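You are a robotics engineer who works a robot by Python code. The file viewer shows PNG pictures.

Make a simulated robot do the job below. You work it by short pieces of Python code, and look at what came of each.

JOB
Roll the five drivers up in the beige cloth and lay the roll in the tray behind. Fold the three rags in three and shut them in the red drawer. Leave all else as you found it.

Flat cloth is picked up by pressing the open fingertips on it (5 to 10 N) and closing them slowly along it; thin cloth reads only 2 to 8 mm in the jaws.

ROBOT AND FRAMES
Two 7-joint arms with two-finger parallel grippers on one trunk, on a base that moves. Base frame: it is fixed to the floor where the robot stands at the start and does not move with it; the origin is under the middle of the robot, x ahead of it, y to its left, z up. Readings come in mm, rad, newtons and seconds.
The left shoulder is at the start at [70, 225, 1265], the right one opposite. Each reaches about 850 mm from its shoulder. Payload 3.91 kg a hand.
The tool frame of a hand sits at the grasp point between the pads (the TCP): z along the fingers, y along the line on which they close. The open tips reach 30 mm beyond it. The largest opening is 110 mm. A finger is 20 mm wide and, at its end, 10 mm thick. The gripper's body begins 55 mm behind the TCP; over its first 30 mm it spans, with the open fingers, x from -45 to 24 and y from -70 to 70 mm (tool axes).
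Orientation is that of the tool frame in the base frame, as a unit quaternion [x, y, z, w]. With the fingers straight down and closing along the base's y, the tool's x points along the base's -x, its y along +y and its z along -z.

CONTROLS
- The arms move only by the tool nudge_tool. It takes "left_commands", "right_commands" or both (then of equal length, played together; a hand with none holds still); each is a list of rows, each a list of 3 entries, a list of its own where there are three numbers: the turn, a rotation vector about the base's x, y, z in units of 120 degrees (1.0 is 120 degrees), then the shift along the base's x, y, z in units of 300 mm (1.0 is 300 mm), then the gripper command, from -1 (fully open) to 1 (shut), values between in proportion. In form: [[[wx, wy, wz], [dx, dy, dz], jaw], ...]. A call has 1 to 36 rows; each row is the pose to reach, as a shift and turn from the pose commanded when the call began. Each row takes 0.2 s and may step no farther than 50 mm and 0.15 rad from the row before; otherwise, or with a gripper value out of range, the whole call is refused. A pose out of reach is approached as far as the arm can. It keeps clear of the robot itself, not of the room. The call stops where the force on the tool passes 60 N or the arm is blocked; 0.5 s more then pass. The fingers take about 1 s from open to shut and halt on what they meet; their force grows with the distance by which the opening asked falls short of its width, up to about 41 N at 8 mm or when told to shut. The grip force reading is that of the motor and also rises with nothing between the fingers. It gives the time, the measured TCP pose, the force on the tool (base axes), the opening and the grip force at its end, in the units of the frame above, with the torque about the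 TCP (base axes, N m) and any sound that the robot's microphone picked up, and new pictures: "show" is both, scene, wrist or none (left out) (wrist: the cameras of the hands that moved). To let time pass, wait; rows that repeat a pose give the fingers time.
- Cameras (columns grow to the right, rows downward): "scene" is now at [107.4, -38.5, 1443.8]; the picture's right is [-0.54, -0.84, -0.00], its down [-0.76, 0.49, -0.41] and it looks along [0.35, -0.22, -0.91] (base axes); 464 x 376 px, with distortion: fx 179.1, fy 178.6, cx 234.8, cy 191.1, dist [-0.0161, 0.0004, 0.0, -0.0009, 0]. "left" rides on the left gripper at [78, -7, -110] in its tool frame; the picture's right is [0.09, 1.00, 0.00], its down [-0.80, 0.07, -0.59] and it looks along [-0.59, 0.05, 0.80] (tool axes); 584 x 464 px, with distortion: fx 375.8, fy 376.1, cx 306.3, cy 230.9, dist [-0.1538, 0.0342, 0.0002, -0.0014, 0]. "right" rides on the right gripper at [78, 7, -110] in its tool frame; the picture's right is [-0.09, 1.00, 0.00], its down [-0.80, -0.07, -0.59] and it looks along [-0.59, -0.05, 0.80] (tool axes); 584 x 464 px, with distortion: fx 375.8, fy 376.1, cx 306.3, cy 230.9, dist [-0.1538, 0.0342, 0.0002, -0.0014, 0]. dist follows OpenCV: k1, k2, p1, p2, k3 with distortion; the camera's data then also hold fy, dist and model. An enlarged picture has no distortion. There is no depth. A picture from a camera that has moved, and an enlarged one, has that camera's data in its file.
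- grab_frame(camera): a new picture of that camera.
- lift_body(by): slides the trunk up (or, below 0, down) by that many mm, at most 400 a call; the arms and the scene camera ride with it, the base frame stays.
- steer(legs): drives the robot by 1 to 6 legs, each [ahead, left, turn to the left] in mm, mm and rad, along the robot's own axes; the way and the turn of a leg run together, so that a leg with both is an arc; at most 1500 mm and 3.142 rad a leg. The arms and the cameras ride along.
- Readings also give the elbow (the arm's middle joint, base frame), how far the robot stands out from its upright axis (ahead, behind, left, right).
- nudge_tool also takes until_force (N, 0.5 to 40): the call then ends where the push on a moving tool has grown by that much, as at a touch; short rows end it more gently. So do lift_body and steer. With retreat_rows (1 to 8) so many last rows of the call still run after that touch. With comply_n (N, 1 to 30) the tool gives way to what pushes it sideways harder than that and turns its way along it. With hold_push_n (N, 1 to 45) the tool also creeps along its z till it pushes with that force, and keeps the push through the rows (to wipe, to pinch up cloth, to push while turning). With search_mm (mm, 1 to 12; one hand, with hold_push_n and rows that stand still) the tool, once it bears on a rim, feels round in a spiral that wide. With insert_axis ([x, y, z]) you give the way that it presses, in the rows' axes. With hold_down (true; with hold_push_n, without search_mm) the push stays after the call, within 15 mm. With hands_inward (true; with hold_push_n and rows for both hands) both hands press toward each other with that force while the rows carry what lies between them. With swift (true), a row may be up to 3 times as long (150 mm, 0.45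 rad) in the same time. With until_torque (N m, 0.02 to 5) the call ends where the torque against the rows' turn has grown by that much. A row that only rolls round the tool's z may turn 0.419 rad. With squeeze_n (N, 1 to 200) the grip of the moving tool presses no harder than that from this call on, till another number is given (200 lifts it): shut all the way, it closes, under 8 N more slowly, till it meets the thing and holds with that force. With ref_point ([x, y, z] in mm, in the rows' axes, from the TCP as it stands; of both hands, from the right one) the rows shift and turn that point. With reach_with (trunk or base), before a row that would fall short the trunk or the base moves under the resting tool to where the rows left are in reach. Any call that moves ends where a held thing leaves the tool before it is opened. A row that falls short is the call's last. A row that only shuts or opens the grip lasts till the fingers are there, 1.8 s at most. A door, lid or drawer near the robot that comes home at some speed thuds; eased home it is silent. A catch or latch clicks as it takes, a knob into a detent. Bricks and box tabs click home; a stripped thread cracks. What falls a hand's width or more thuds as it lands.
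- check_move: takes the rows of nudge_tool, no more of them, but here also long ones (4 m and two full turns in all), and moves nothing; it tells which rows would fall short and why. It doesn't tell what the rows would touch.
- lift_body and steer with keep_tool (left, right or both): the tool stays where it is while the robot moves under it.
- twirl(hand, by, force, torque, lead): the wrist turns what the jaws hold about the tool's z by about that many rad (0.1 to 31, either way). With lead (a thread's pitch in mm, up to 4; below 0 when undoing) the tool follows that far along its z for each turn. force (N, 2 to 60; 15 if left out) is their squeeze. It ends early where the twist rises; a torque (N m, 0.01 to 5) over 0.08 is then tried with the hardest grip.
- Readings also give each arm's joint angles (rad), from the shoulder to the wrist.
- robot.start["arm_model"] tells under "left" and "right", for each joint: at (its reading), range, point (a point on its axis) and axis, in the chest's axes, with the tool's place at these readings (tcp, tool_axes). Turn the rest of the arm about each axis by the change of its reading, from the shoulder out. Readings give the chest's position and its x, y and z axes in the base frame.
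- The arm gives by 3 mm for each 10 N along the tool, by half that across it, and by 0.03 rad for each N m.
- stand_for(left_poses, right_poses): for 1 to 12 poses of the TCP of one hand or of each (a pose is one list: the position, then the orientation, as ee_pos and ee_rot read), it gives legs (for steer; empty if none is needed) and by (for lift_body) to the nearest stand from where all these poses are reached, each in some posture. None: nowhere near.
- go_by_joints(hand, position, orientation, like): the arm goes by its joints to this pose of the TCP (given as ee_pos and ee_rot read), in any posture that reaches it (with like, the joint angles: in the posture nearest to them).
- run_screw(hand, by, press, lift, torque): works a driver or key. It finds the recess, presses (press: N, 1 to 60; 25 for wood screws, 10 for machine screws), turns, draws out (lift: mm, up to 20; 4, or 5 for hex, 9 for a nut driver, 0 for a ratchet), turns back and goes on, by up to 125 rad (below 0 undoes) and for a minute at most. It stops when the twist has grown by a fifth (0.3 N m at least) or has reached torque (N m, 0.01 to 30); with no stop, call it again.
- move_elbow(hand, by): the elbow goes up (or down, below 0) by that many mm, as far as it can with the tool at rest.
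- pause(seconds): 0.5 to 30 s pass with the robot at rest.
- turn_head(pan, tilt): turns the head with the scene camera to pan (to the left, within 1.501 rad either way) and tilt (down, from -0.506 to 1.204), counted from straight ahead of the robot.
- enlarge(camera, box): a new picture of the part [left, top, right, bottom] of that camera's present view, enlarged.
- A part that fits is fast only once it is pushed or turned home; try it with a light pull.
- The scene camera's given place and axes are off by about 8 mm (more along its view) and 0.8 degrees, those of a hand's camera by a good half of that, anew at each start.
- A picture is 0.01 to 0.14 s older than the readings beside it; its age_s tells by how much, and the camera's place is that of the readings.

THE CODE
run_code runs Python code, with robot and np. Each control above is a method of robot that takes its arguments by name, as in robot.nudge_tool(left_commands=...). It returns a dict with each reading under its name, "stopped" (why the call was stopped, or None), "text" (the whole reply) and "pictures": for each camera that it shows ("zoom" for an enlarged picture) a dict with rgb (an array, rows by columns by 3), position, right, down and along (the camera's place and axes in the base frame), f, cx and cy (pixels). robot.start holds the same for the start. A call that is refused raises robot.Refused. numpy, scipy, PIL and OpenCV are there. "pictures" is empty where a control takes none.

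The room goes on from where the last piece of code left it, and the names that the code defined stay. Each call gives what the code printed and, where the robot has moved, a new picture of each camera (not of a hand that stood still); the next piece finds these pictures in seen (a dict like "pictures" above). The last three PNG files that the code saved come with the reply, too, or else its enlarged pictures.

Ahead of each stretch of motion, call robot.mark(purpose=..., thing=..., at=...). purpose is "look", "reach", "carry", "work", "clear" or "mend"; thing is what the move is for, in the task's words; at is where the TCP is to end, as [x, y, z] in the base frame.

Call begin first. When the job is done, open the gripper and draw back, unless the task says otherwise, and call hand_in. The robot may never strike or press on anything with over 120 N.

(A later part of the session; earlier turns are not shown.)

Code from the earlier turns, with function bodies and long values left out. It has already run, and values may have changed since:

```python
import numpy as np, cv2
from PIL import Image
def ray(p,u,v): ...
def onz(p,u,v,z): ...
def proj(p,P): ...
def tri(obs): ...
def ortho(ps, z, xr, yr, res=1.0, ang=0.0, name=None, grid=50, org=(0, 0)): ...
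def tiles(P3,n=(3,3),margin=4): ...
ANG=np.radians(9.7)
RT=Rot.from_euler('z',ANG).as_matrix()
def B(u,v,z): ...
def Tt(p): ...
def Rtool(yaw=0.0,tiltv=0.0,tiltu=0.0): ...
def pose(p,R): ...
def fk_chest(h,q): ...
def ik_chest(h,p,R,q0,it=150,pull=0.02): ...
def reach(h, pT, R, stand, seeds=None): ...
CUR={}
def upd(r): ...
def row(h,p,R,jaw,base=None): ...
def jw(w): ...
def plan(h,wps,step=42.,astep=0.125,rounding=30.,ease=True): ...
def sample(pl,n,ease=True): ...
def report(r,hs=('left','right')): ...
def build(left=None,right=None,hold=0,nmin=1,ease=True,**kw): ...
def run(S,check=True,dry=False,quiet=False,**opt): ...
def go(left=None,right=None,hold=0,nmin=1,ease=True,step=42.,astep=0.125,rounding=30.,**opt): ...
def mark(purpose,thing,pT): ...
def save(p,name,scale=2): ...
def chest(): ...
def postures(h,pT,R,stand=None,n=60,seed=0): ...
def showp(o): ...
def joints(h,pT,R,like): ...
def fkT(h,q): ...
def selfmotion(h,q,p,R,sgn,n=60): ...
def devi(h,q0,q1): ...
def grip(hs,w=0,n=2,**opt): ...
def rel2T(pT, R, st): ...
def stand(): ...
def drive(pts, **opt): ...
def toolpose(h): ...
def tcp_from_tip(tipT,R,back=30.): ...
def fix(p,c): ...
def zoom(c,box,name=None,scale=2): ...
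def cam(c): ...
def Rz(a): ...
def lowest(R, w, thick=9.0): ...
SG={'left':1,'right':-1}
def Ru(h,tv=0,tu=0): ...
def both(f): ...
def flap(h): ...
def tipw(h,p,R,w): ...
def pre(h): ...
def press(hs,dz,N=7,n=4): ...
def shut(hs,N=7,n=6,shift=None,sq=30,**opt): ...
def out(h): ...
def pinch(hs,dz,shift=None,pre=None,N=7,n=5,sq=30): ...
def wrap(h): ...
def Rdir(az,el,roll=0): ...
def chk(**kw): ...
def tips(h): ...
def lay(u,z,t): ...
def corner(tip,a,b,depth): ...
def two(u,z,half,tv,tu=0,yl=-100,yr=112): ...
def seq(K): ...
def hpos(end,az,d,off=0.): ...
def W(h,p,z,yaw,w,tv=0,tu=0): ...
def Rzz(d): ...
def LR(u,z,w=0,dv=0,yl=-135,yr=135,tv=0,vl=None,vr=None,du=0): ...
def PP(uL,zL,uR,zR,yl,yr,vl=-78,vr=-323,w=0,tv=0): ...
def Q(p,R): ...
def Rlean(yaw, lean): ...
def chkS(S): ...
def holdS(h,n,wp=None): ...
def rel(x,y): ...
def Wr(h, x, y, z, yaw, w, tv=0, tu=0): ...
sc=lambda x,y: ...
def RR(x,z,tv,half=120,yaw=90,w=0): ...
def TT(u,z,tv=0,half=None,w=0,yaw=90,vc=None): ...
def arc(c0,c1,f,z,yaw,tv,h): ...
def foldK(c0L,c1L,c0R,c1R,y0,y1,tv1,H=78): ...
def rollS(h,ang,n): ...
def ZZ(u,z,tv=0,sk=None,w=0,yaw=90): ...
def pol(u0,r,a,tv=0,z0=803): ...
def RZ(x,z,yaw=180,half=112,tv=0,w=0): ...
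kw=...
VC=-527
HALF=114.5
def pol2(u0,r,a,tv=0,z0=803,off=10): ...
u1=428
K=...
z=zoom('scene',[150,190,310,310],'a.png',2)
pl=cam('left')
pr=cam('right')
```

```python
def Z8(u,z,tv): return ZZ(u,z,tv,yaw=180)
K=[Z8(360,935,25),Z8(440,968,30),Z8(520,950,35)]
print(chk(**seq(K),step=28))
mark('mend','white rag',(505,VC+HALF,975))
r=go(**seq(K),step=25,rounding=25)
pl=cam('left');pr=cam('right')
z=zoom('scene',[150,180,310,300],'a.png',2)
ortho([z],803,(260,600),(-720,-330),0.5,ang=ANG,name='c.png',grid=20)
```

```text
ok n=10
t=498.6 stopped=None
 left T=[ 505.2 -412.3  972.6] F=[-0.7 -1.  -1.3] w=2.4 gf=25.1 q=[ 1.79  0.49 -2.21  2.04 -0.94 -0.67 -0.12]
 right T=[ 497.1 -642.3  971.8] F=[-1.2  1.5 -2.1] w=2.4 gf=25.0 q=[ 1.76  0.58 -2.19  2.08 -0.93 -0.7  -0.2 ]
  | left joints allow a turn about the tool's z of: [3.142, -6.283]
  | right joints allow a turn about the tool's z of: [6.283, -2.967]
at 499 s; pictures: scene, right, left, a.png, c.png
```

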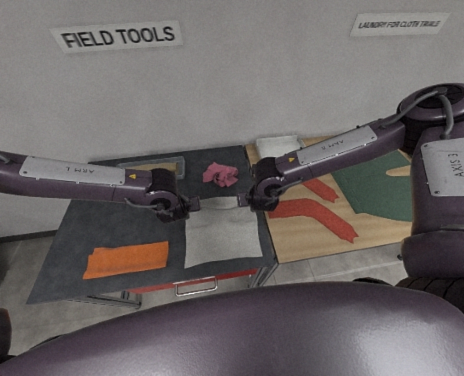

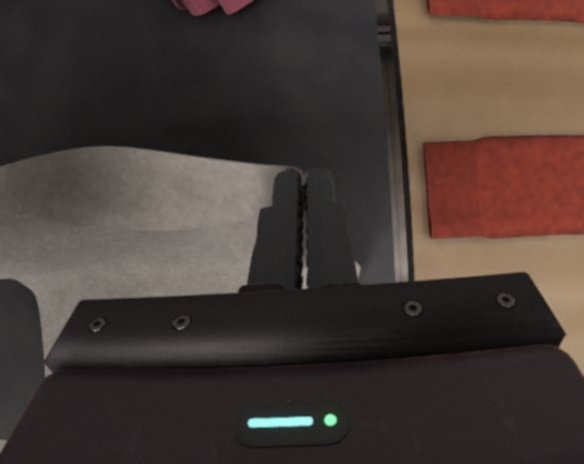

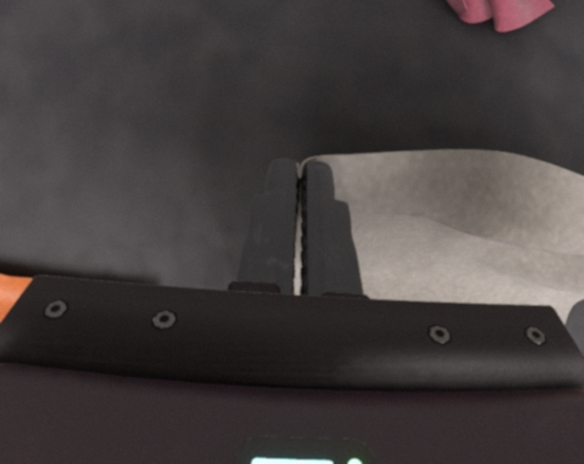

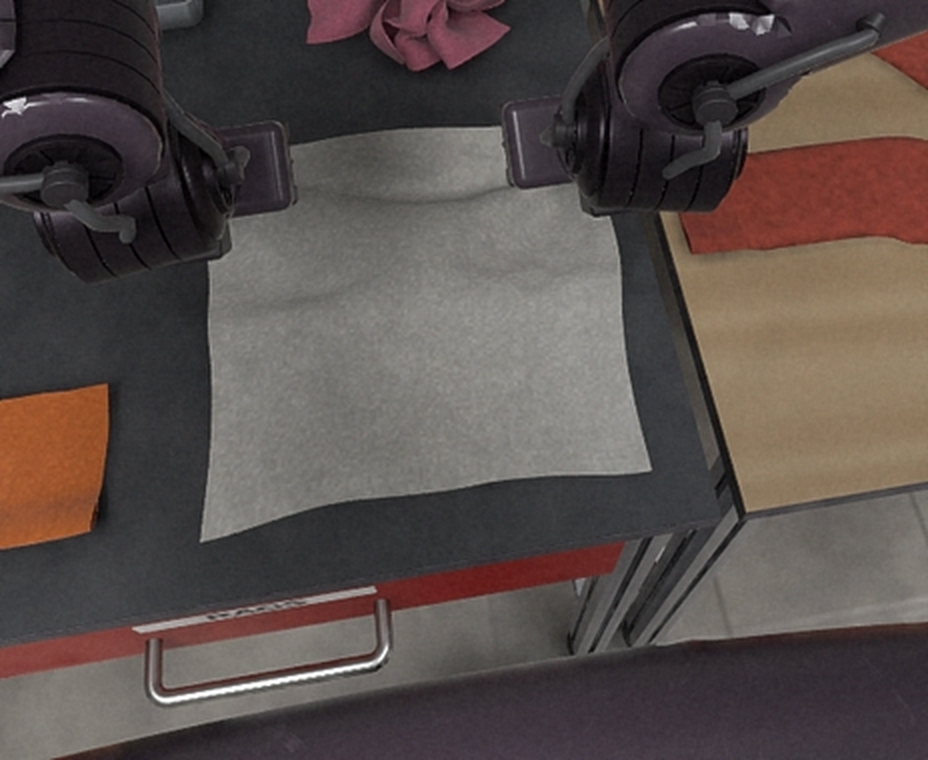

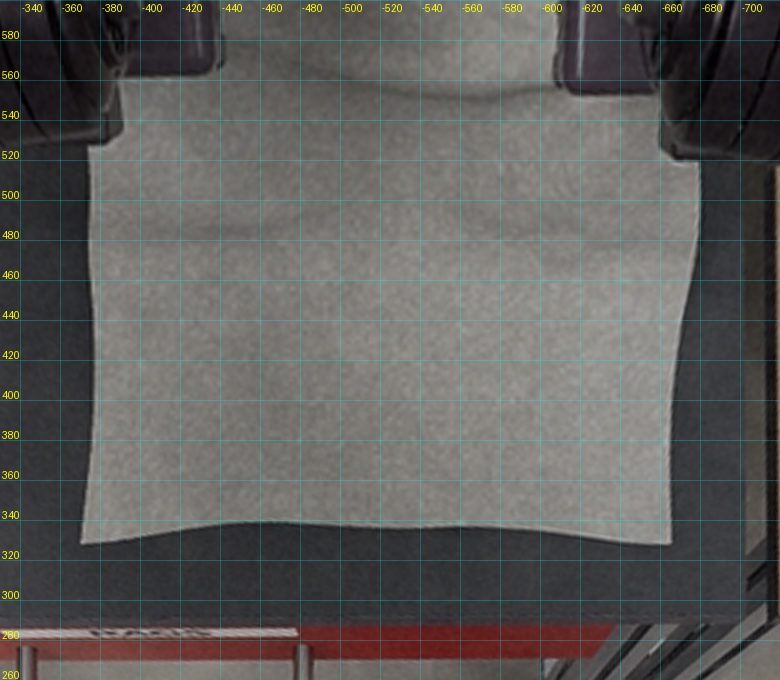

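```python
SK=2
K=[Z8(485,972,35),Z8(450,955,35),Z8(420,928,35)]
print(chk(**seq(K),step=20))
mark('work','white rag',(365,VC+HALF,915))
r=go(**seq(K),step=20,rounding=15)
pl=cam('left');pr=cam('right')
ortho([pl],805,(300,520),(-530,-330),0.4,ang=ANG,name='t1.png',grid=20);ortho([pr],805,(300,520),(-730,-530),0.4,ang=ANG,name='t2.png',grid=20)
Image.fromarray(np.hstack([np.array(Image.open('t1.png')),np.array(Image.open('t2.png'))])).save('b.png')
```

```text
ok n=8
t=502.1 stopped=None
 left T=[ 404.7 -412.1  950.9] F=[ 0.3 -0.4  0. ] w=2.4 gf=25.3 q=[ 1.69  0.39 -2.24  2.25 -1.17 -0.88  0.27]
 right T=[ 400.2 -641.3  949.8] F=[-1.2  1.4 -1.5] w=2.4 gf=24.9 q=[ 1.66  0.5  -2.23  2.29 -1.13 -0.93  0.16]
  | left joints allow a turn about the tool's z of: [3.491, -2.967]
  | right joints allow a turn about the tool's z of: [6.283, -3.316]
at 502 s; pictures: scene, right, left, t1.png, t2.png, b.png
```

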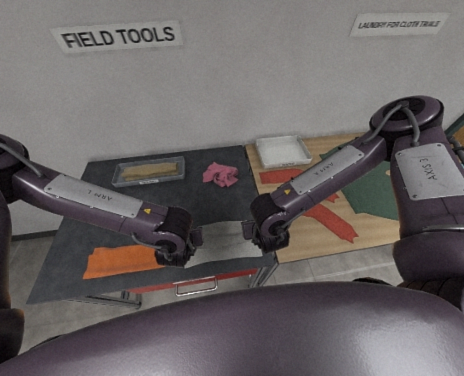

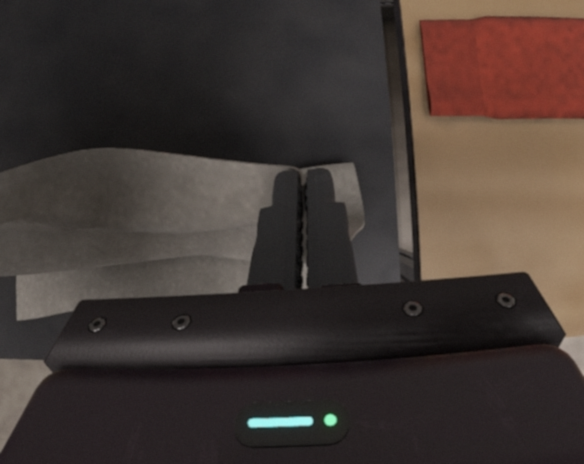

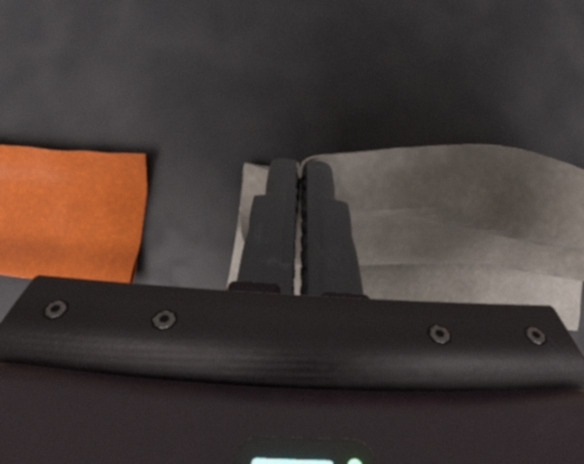

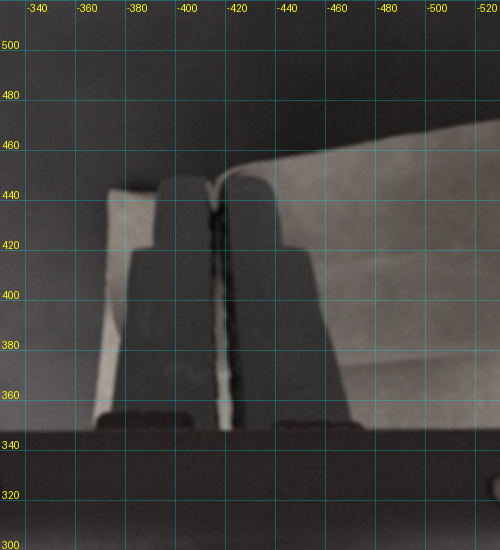

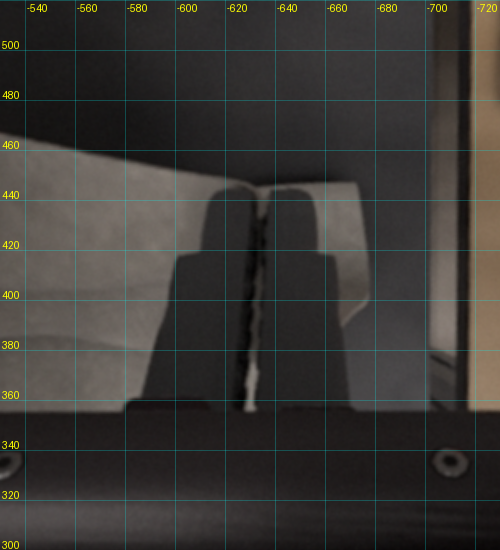

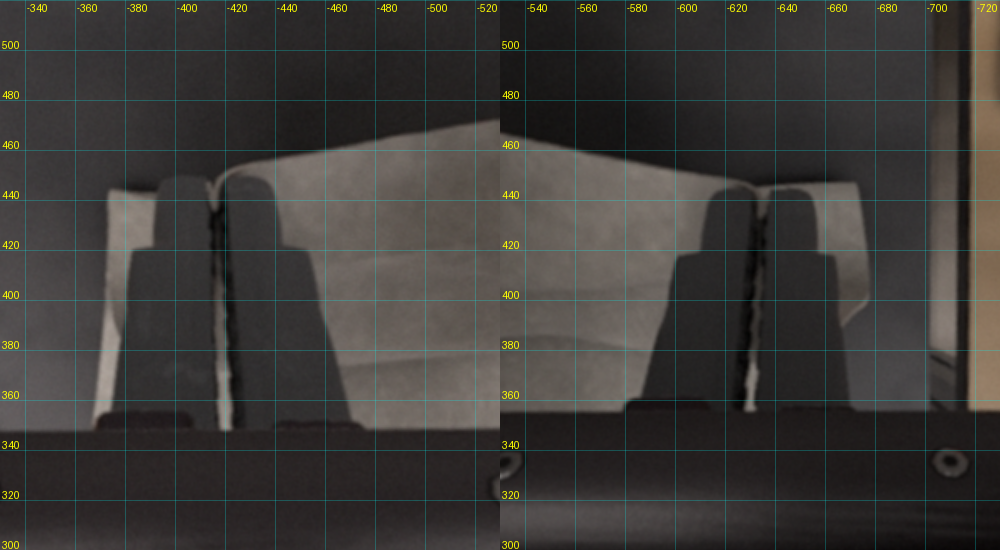

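```python
K=[Z8(395,912,35),Z8(372,893,35)]
r=go(**seq(K),step=18,rounding=15)
pl=cam('left');pr=cam('right')
ortho([pl],805,(280,500),(-530,-330),0.4,ang=ANG,name='t1.png',grid=20);ortho([pr],805,(280,500),(-730,-530),0.4,ang=ANG,name='t2.png',grid=20)
Image.fromarray(np.hstack([np.array(Image.open('t1.png')),np.array(Image.open('t2.png'))])).save('b.png')
import os; os.remove('t1.png'); os.remove('t2.png')
```

```text
t=503.5 stopped=None
 left T=[ 356.  -412.6  915.7] F=[ 1.3 -0.   0.5] w=2.4 gf=24.9 q=[ 1.52  0.26 -2.29  2.24 -1.32 -1.03  0.53]
 right T=[ 352.8 -642.   914.5] F=[-1.   0.4 -1.2] w=2.4 gf=25.0 q=[ 1.49  0.4  -2.27  2.28 -1.24 -1.1   0.35]
  | left joints allow a turn about the tool's z of: [3.665, -6.283]
  | right joints allow a turn about the tool's z of: [6.283, -3.665]
at 504 s; pictures: scene, right, left, b.png
```

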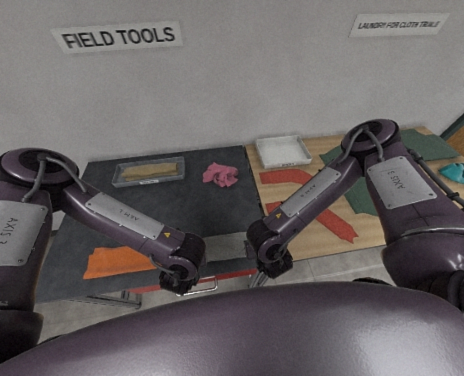

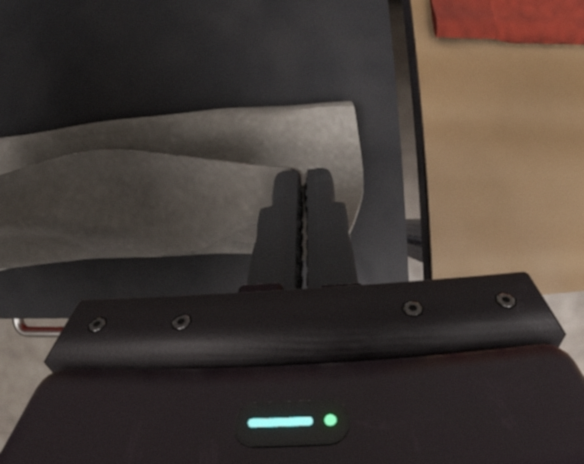

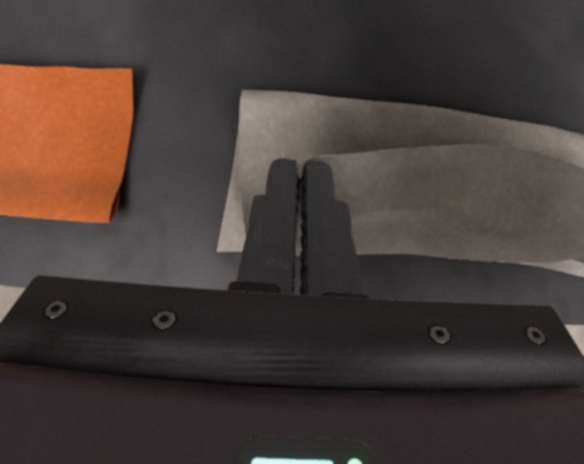

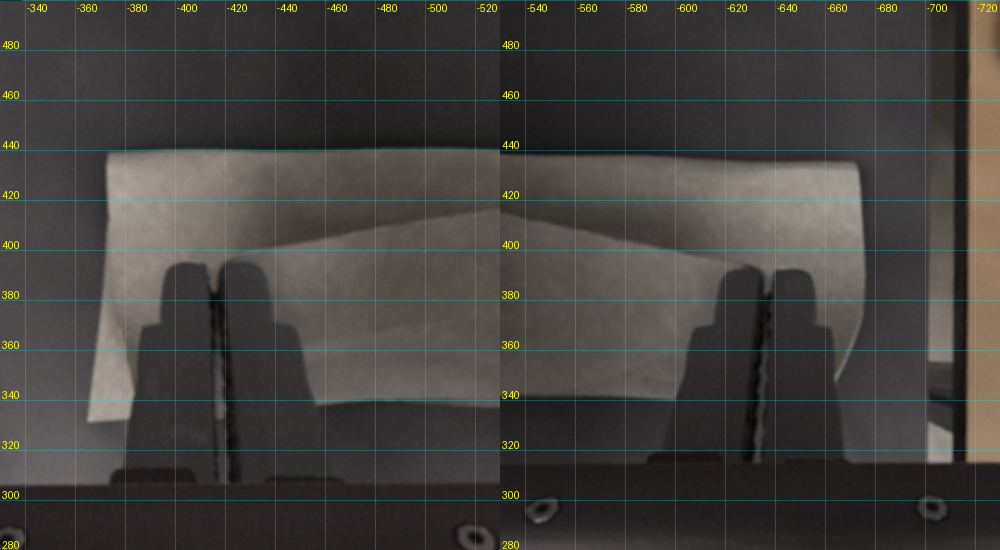

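```python
K=[Z8(398,878,28),Z8(419,845,16),Z8(426,813,5)]
print(chk(**seq(K),step=18))
mark('work','white rag',(425,VC+HALF,843))
r=go(**seq(K),step=18,rounding=15)
z=zoom('scene',[170,215,290,295],'a.png',2)
ortho([z],805,(280,500),(-720,-330),0.4,ang=ANG,name='c.png',grid=20)
```

```text
ok n=7
t=505.8 stopped=None
 left T=[ 423.9 -412.7  841.2] F=[-1.5 -0.4  1. ] w=2.4 gf=24.8 q=[ 1.47  0.45 -2.17  1.77 -0.93 -0.29 -0.29]
 right T=[ 420.5 -640.7  841. ] F=[-1.2 -0.4 -0.6] w=2.4 gf=25.4 q=[ 1.46  0.5  -2.17  1.8  -0.93 -0.31 -0.33]
  | left joints allow a turn about the tool's z of: [2.967, -3.665]
  | right joints allow a turn about the tool's z of: [3.665, -2.793]
at 506 s; pictures: scene, right, left, a.png, c.png
```

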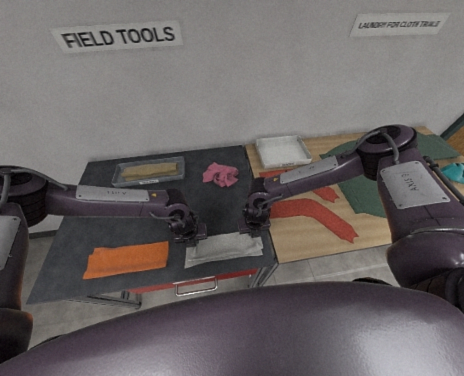

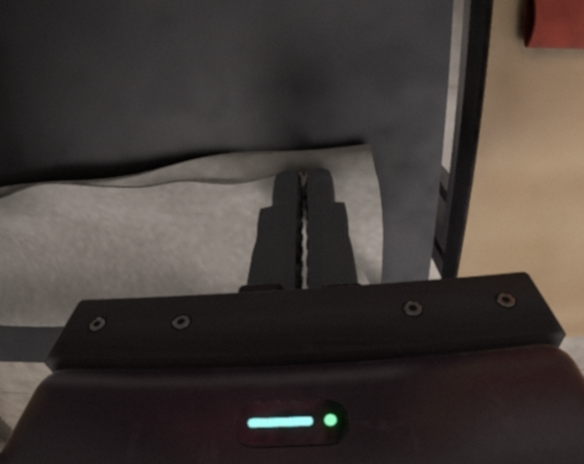

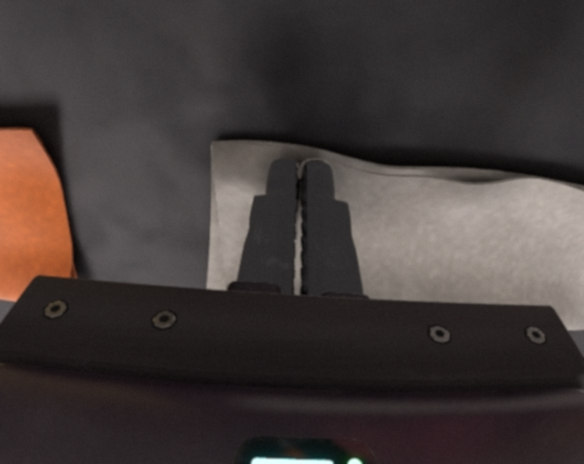

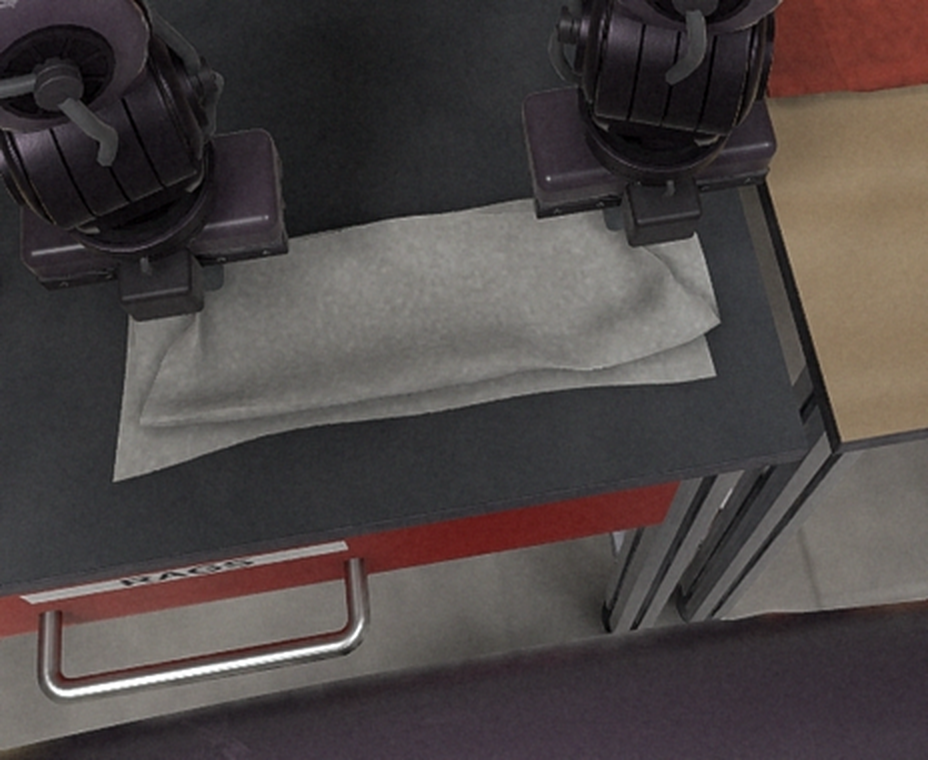

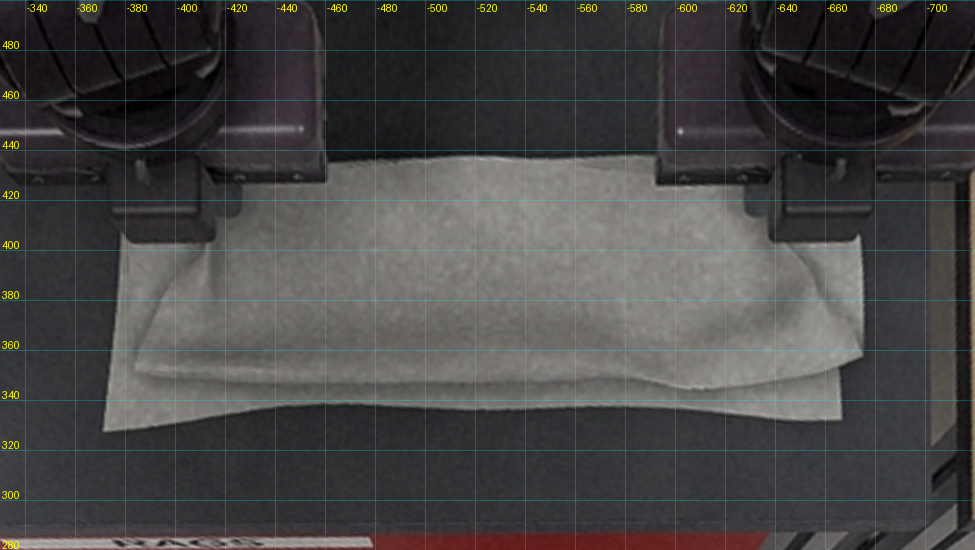

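```python
mark('clear','white rag',(520,-400,930))
S={}
for h in('left','right'):
    p,R=CUR[h]
    S[h]=[(p+RT@np.array([0,SG[h]*20*k/4,-1]),R,46*k/4) for k in range(1,5)]
r=run(S,check=False,quiet=True)
kw=dict(left=[W('left',(432,-388),850,-180,46),W('left',(570,-400),910,-150,46)],right=[W('right',(428,-665),850,180,46),W('right',(570,-665),910,150,46)])
print(chk(**kw)); r=go(**kw)
z=zoom('scene',[170,215,290,295],None,2)
ortho([z],805,(280,500),(-720,-330),0.4,ang=ANG,name='c.png',grid=20)
zp0=zoom('scene',[196,155,244,195],'a.png',2)
```

```text
ok n=7
t=509.4 stopped=None
 left T=[ 569.1 -400.1  938. ] F=[-0.7  0.8 -0.7] w=45.6 gf=0.0 q=[ 1.6   0.35 -2.    1.3  -1.18  0.13 -0.07]
 right T=[ 569.2 -665.   937. ] F=[-0.5  0.4 -0.7] w=45.6 gf=0.1 q=[ 1.6   0.42 -1.99  1.33 -1.18  0.12 -0.13]
  | left joints allow a turn about the tool's z of: [3.142, -3.142]
  | right joints allow a turn about the tool's z of: [3.316, -3.142]
at 509 s; pictures: scene, right, left, c.png, a.png
```

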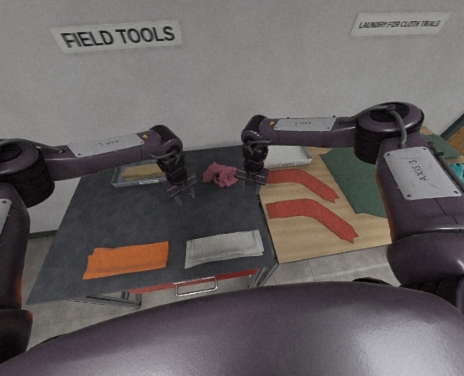

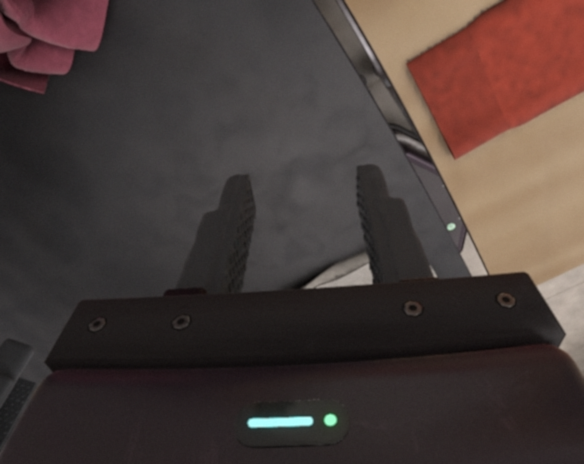

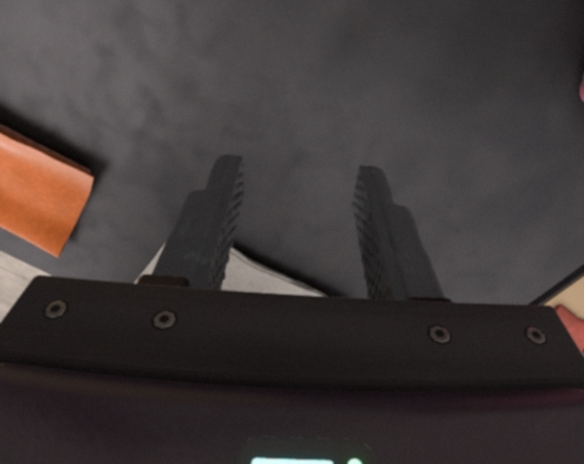

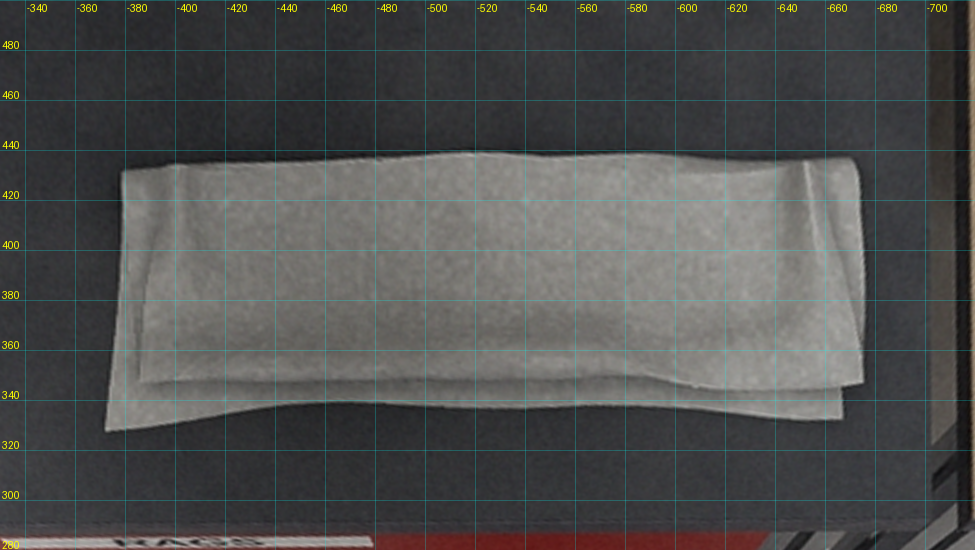

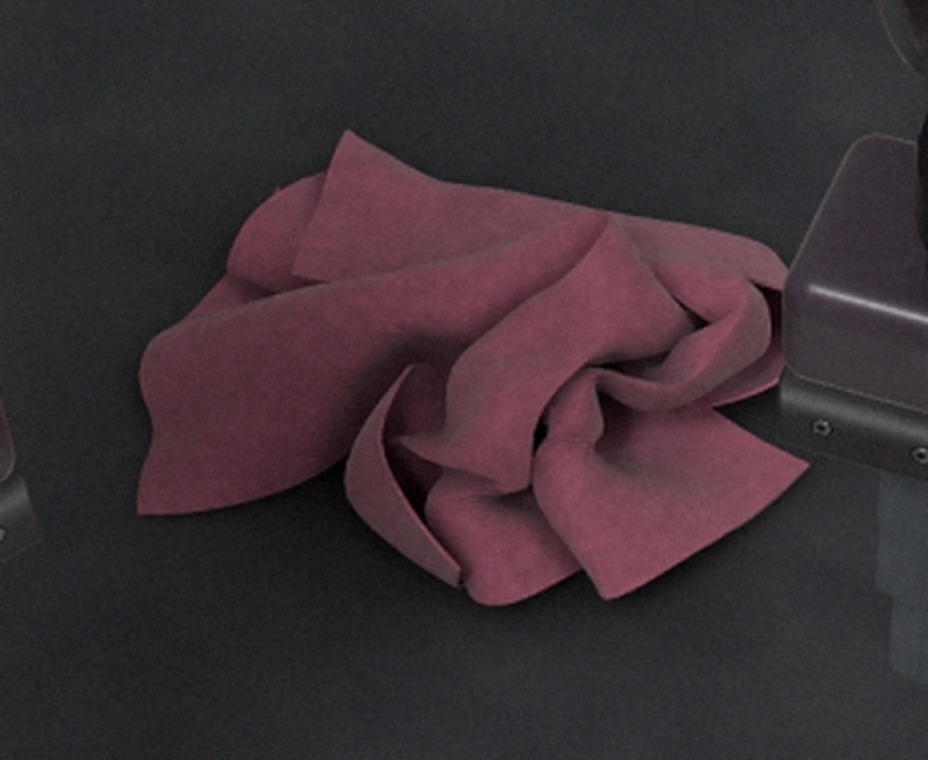

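```python
mark('reach','pink rag',(692,-410,938))
r=drive([(125,-415,-12)])
ps=cam('scene'); c=proj(ps,B(760,-550,815))[0]
zp1=zoom('scene',[int(c[0]-28),int(c[1]-23),int(c[0]+28),int(c[1]+23)],'a.png',2)
ortho([zp1],805,(660,900),(-680,-420),0.3,ang=ANG,name='c.png',grid=20)
pl=cam('left');pr=cam('right')
```

```text
t=511.3 stopped=None
 left T=[ 685.9 -411.2  937. ] F=[-0.2 -0.7  0.9] w=45.6 gf=0.0 q=[ 1.6   0.35 -2.    1.3  -1.18  0.13 -0.08]
 right T=[ 629.1 -670.1  936.2] F=[-0.5 -1.8 -0.6] w=45.6 gf=0.0 q=[ 1.6   0.42 -1.99  1.33 -1.18  0.12 -0.13]
stand [ 122.1 -412.3  -12.2] chest [198.9, -384.1, 1310.0] [640.0, 260.0, 390.0, 410.0]
at 511 s; pictures: scene, right, left, a.png, c.png
```

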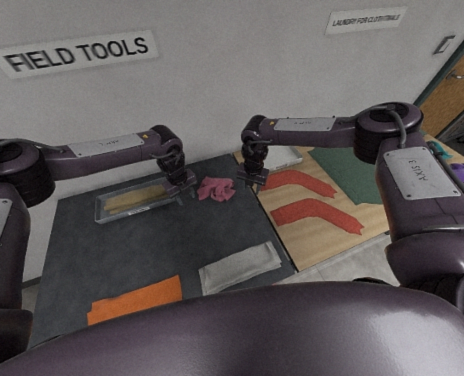

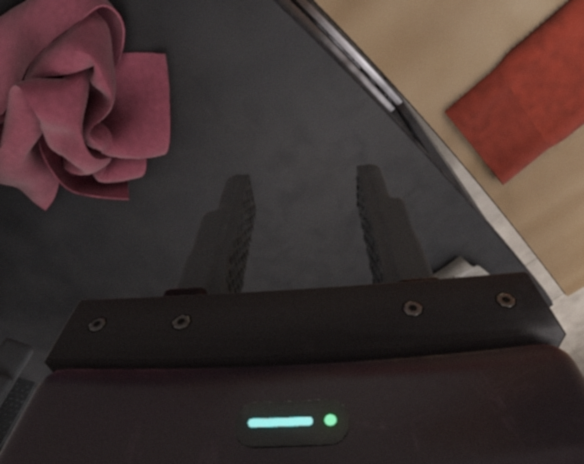

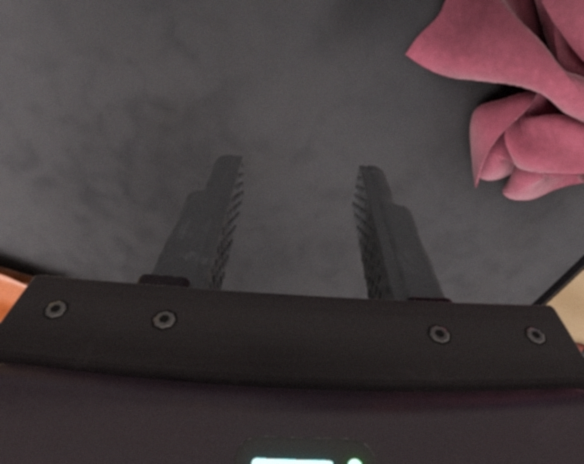

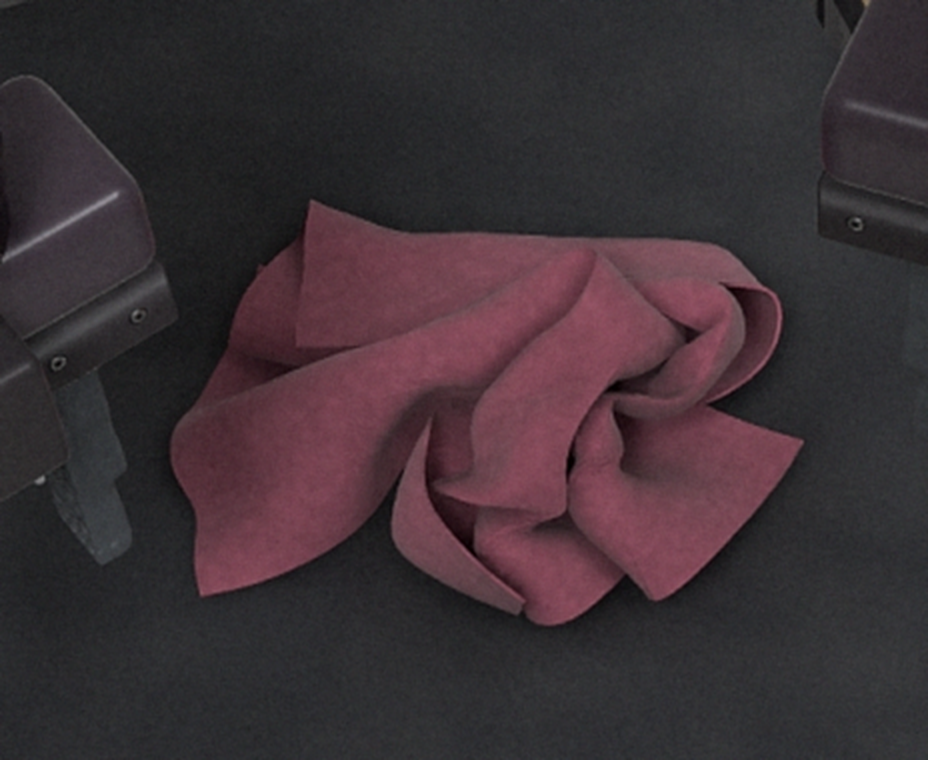

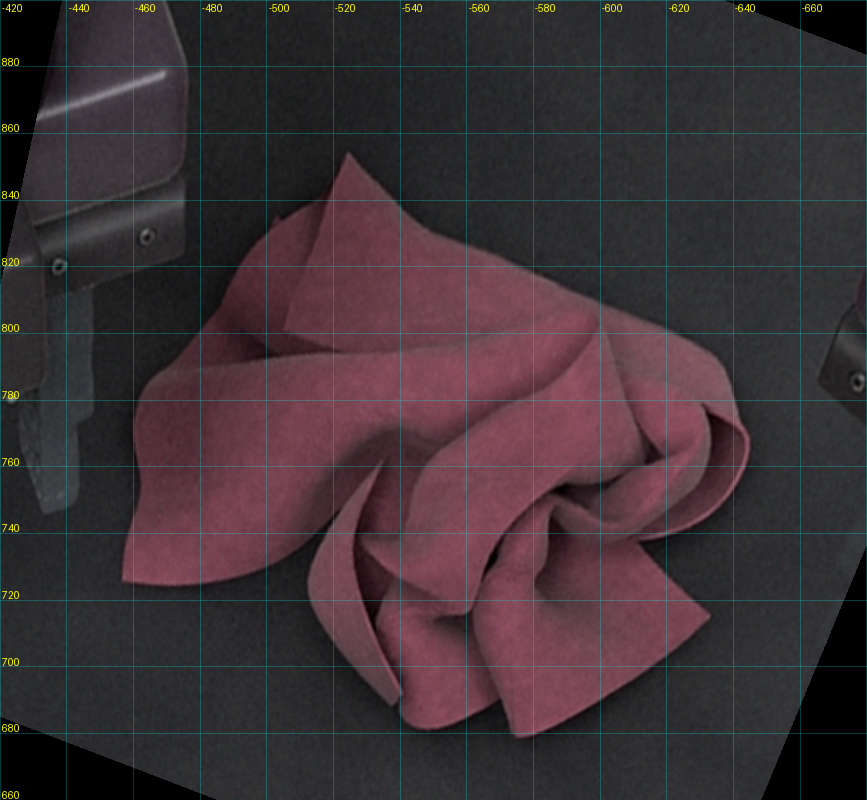

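```python
zr=zoom('right',[0,20,240,220],'a.png',2)
zl=zoom('left',[390,10,584,220],'b.png',2)
zp2=zoom('scene',[int(c[0]-8),int(c[1]-4),int(c[0]+16),int(c[1]+18)],'c.png',2)
```

```text
at 511 s; pictures: a.png, b.png, c.png
```

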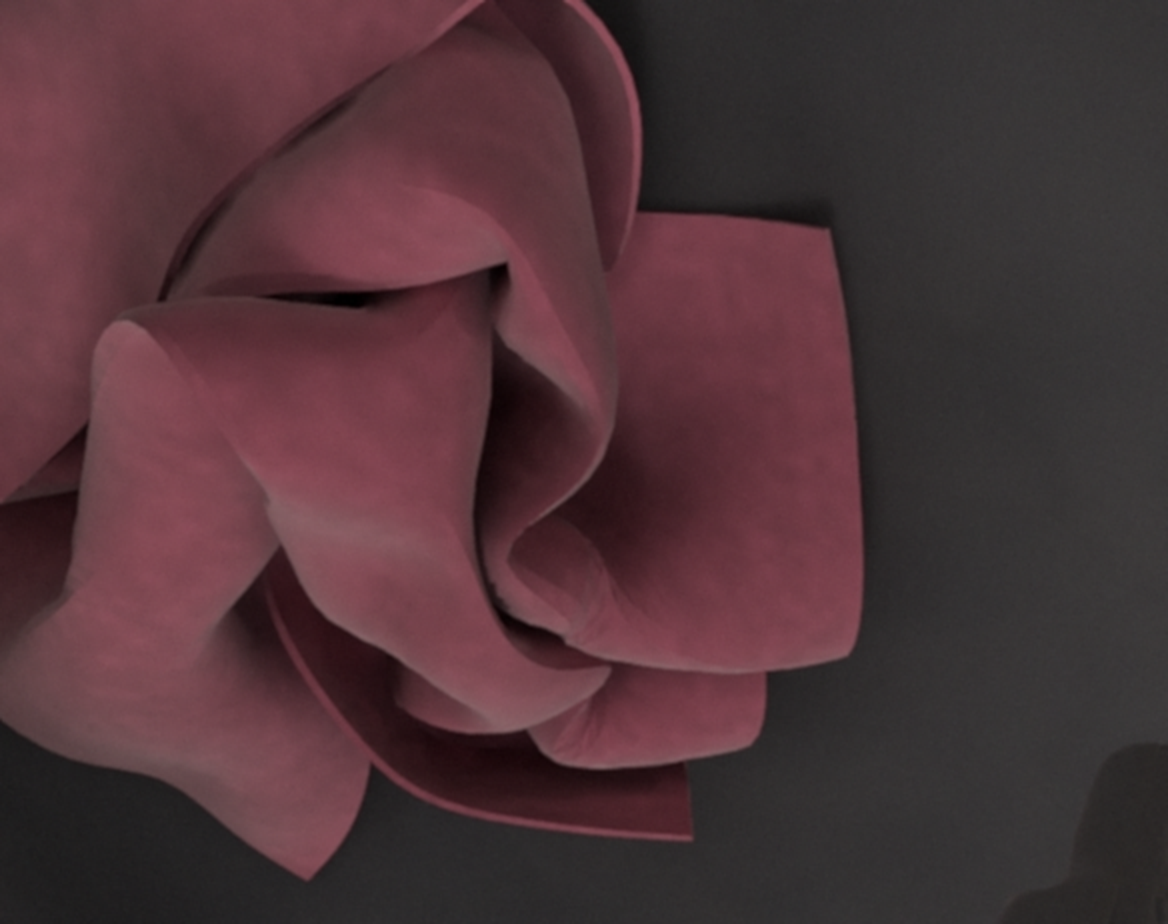

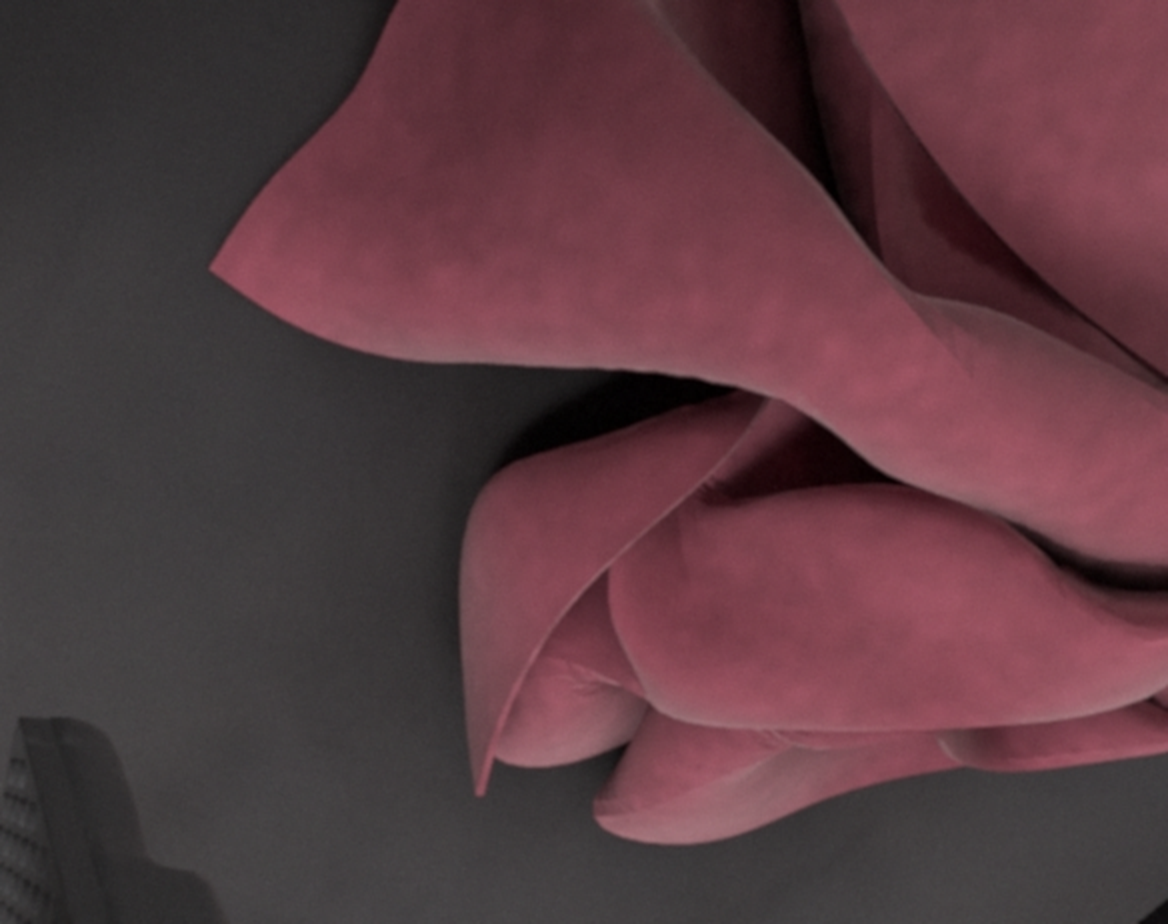

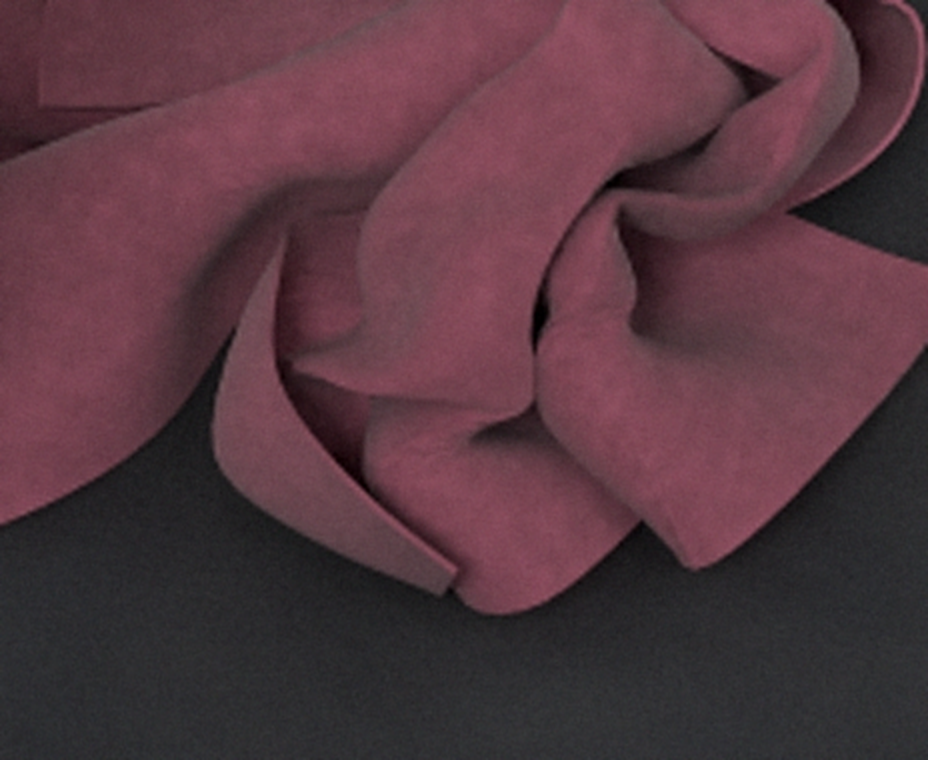

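```python
X,e=tri([(zr,692/2,838/2),(zl,481/2,795/2)]); P4=Tt(X); print('P4',P4,e)
X,e=tri([(zr,692/2,838/2),(zl,481/2,795/2),(zp2,458/2,571/2)]); print('P4',Tt(X),e)
X,e=tri([(zr,307/2,880/2),(zl,210/2,268/2)]); P1=Tt(X); print('P1',P1,e)
# top edge of the wall: match rays by epipolar distance
eL=np.array([(481,795),(495,750),(515,690),(545,645),(590,585),(640,535),(700,485),(760,410)],float)
eLd=np.array([eL[i]+(eL[i+1]-eL[i])*t for i in range(len(eL)-1) for t in np.linspace(0,1,10)])
for x,y in[(620,834),(540,826),(460,808),(400,780)]:
    best=min((tri([(zr,x/2,y/2),(zl,a/2,b/2)]) for a,b in eLd),key=lambda q:q[1][0]); print(Tt(best[0]),best[1])
X,e=tri([(zr,762/2,735/2),(zl,520/2,765/2)]); print('lobe',Tt(X),e)
```

```text
P4 [ 685.  -545.2  822.9] [np.float64(0.4), np.float64(0.4)]
P4 [ 684.2 -542.6  820.7] [np.float64(0.7), np.float64(3.6), np.float64(3.9)]
P1 [ 737.7 -461.   795.3] [np.float64(1.5), np.float64(1.5)]
[ 693.9 -540.   825.9] [np.float64(0.1), np.float64(0.1)]
[ 704.6 -534.3  828. ] [np.float64(0.0), np.float64(0.0)]
[ 715.2 -531.2  830.9] [np.float64(0.3), np.float64(0.3)]
[ 724.6 -530.5  831.5] [np.float64(0.0), np.float64(0.0)]
lobe [ 686.8 -559.8  805.9] [np.float64(1.4), np.float64(1.4)]
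at 511 s; pictures: none, as the robot has not moved
```

```python
g4=np.array([692.5,-540.5])+2.5*np.array([-np.sin(np.radians(28)),np.cos(np.radians(28))])
hd=stand()[2]
RL=Rzz(hd)@Rtool(-95,0,-55)
kw=dict(right=[W('right',(660,-590),900,80,30),W('right',g4,865,28,22),W('right',g4,840,28,22)],left=[tipw('left',(*rel(490,150),975),RL,40)])
print(chk(**kw,astep=0.14))
mark('reach','pink rag',(*g4,844))
r=go(**kw,astep=0.14,rounding=15)
pr=cam('right'); Image.fromarray(pr['rgb'].astype(np.uint8)).resize((1168,928),Image.LANCZOS).save('a.png')
print(proj(pr,B(*(P4+[0,0,3]))),proj(pr,B(704.6,-534.3,831)))
```

```text
ok n=16
t=515.5 stopped=None
 left T=[ 636.9 -345.3  992.8] F=[-1.6 -1.2  0.6] w=39.6 gf=0.1 q=[ 1.17  1.1  -1.5   1.63 -0.78  0.63  0.53]
 right T=[ 693.2 -537.3  870. ] F=[-1.4 -0.6 -1.3] w=22.8 gf=0.1 q=[ 1.29 -0.21 -1.81  0.4  -1.25  0.06  1.52]
  | left joints allow a turn about the tool's z of: [3.84, -2.618]
  | right joints allow a turn about the tool's z of: [1.745, -5.061]
[[296.5 154.3]] [[302.5 203.7]]
at 516 s; pictures: scene, right, left, a.png
```

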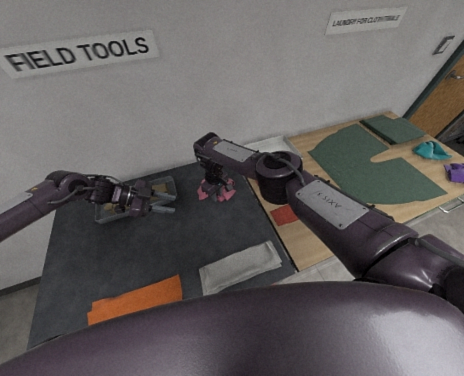

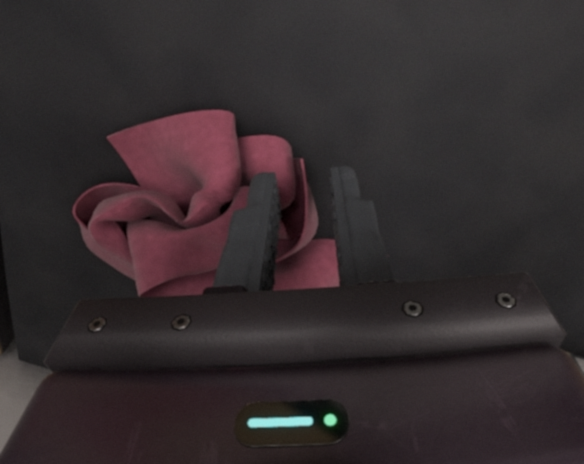

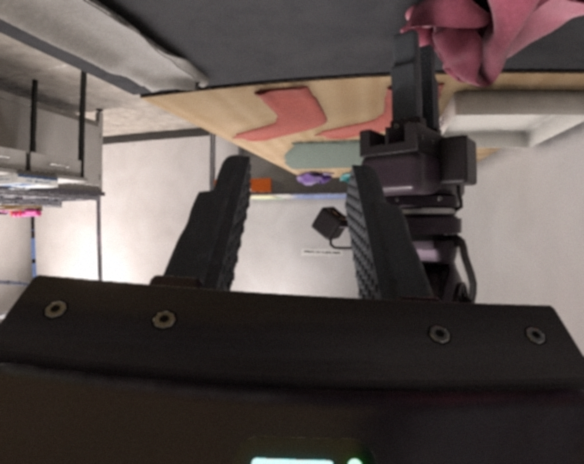

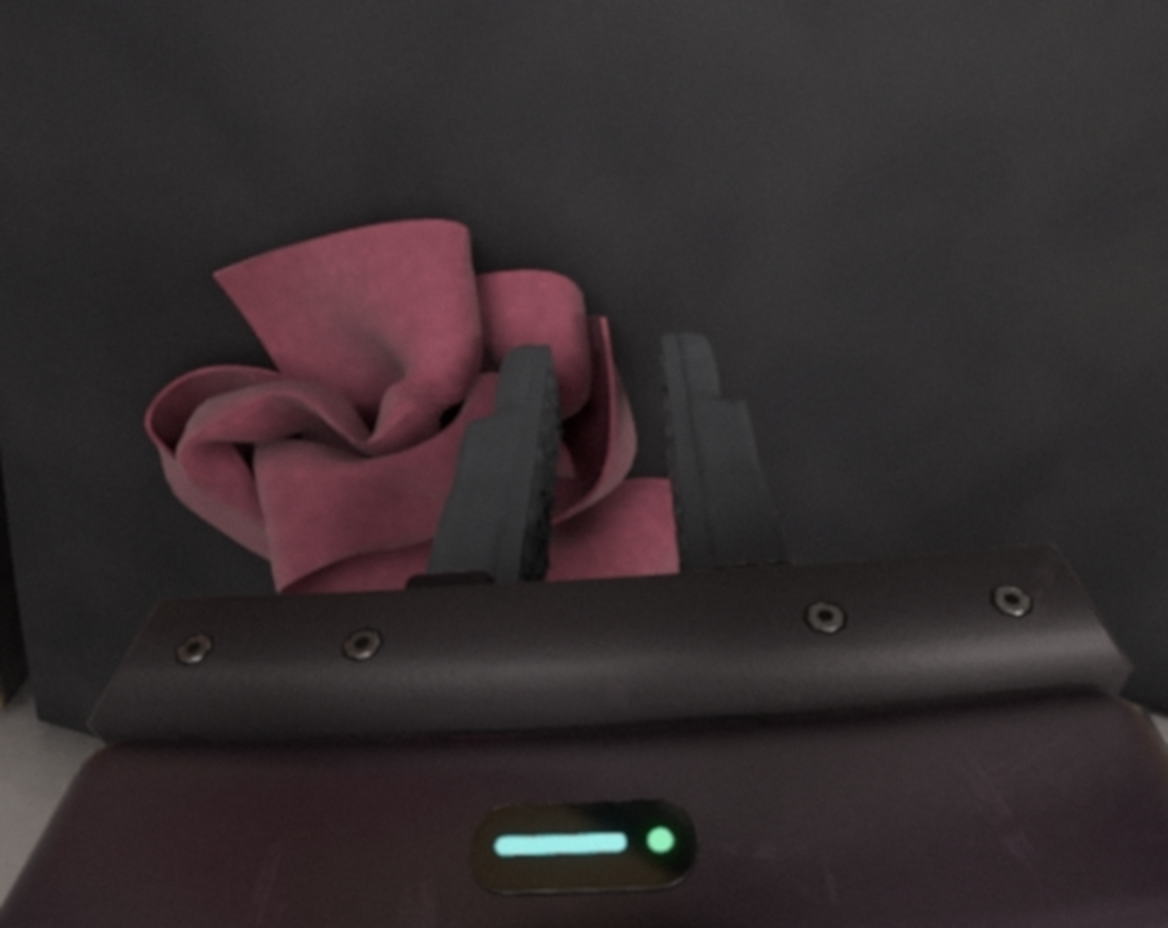

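```python
g=tips('right')[:2]+2.5*np.array([-np.sin(np.radians(28)),np.cos(np.radians(28))])
r=go(right=[W('right',g,813,28,22)],quiet=True)
r=grip(['right'],0,n=2,squeeze_n=30)
pr=cam('right'); Image.fromarray(pr['rgb'].astype(np.uint8)).resize((1168,928),Image.LANCZOS).save('a.png')
for yaw in(60,100,150):
    print(yaw,chk(right=[W('right',g+[-10,5],900,30,0,5),Wr('right',520,-50,1080,(42+yaw)/2,0,15),Wr('right',490,-40,1215,yaw,0,20)],step=35))
```

```text
t=518.3 stopped=None
 right T=[ 692.9 -534.8  842.9] F=[-1.2 -0.2 -1.7] w=2.0 gf=25.2 q=[ 1.24 -0.34 -2.13  0.22 -1.15  0.35  1.59]
  | right joints allow a turn about the tool's z of: [0.0, -5.061]
60 ok n=14
100 ok n=14
150 ok n=19
at 518 s; pictures: scene, right, a.png
```

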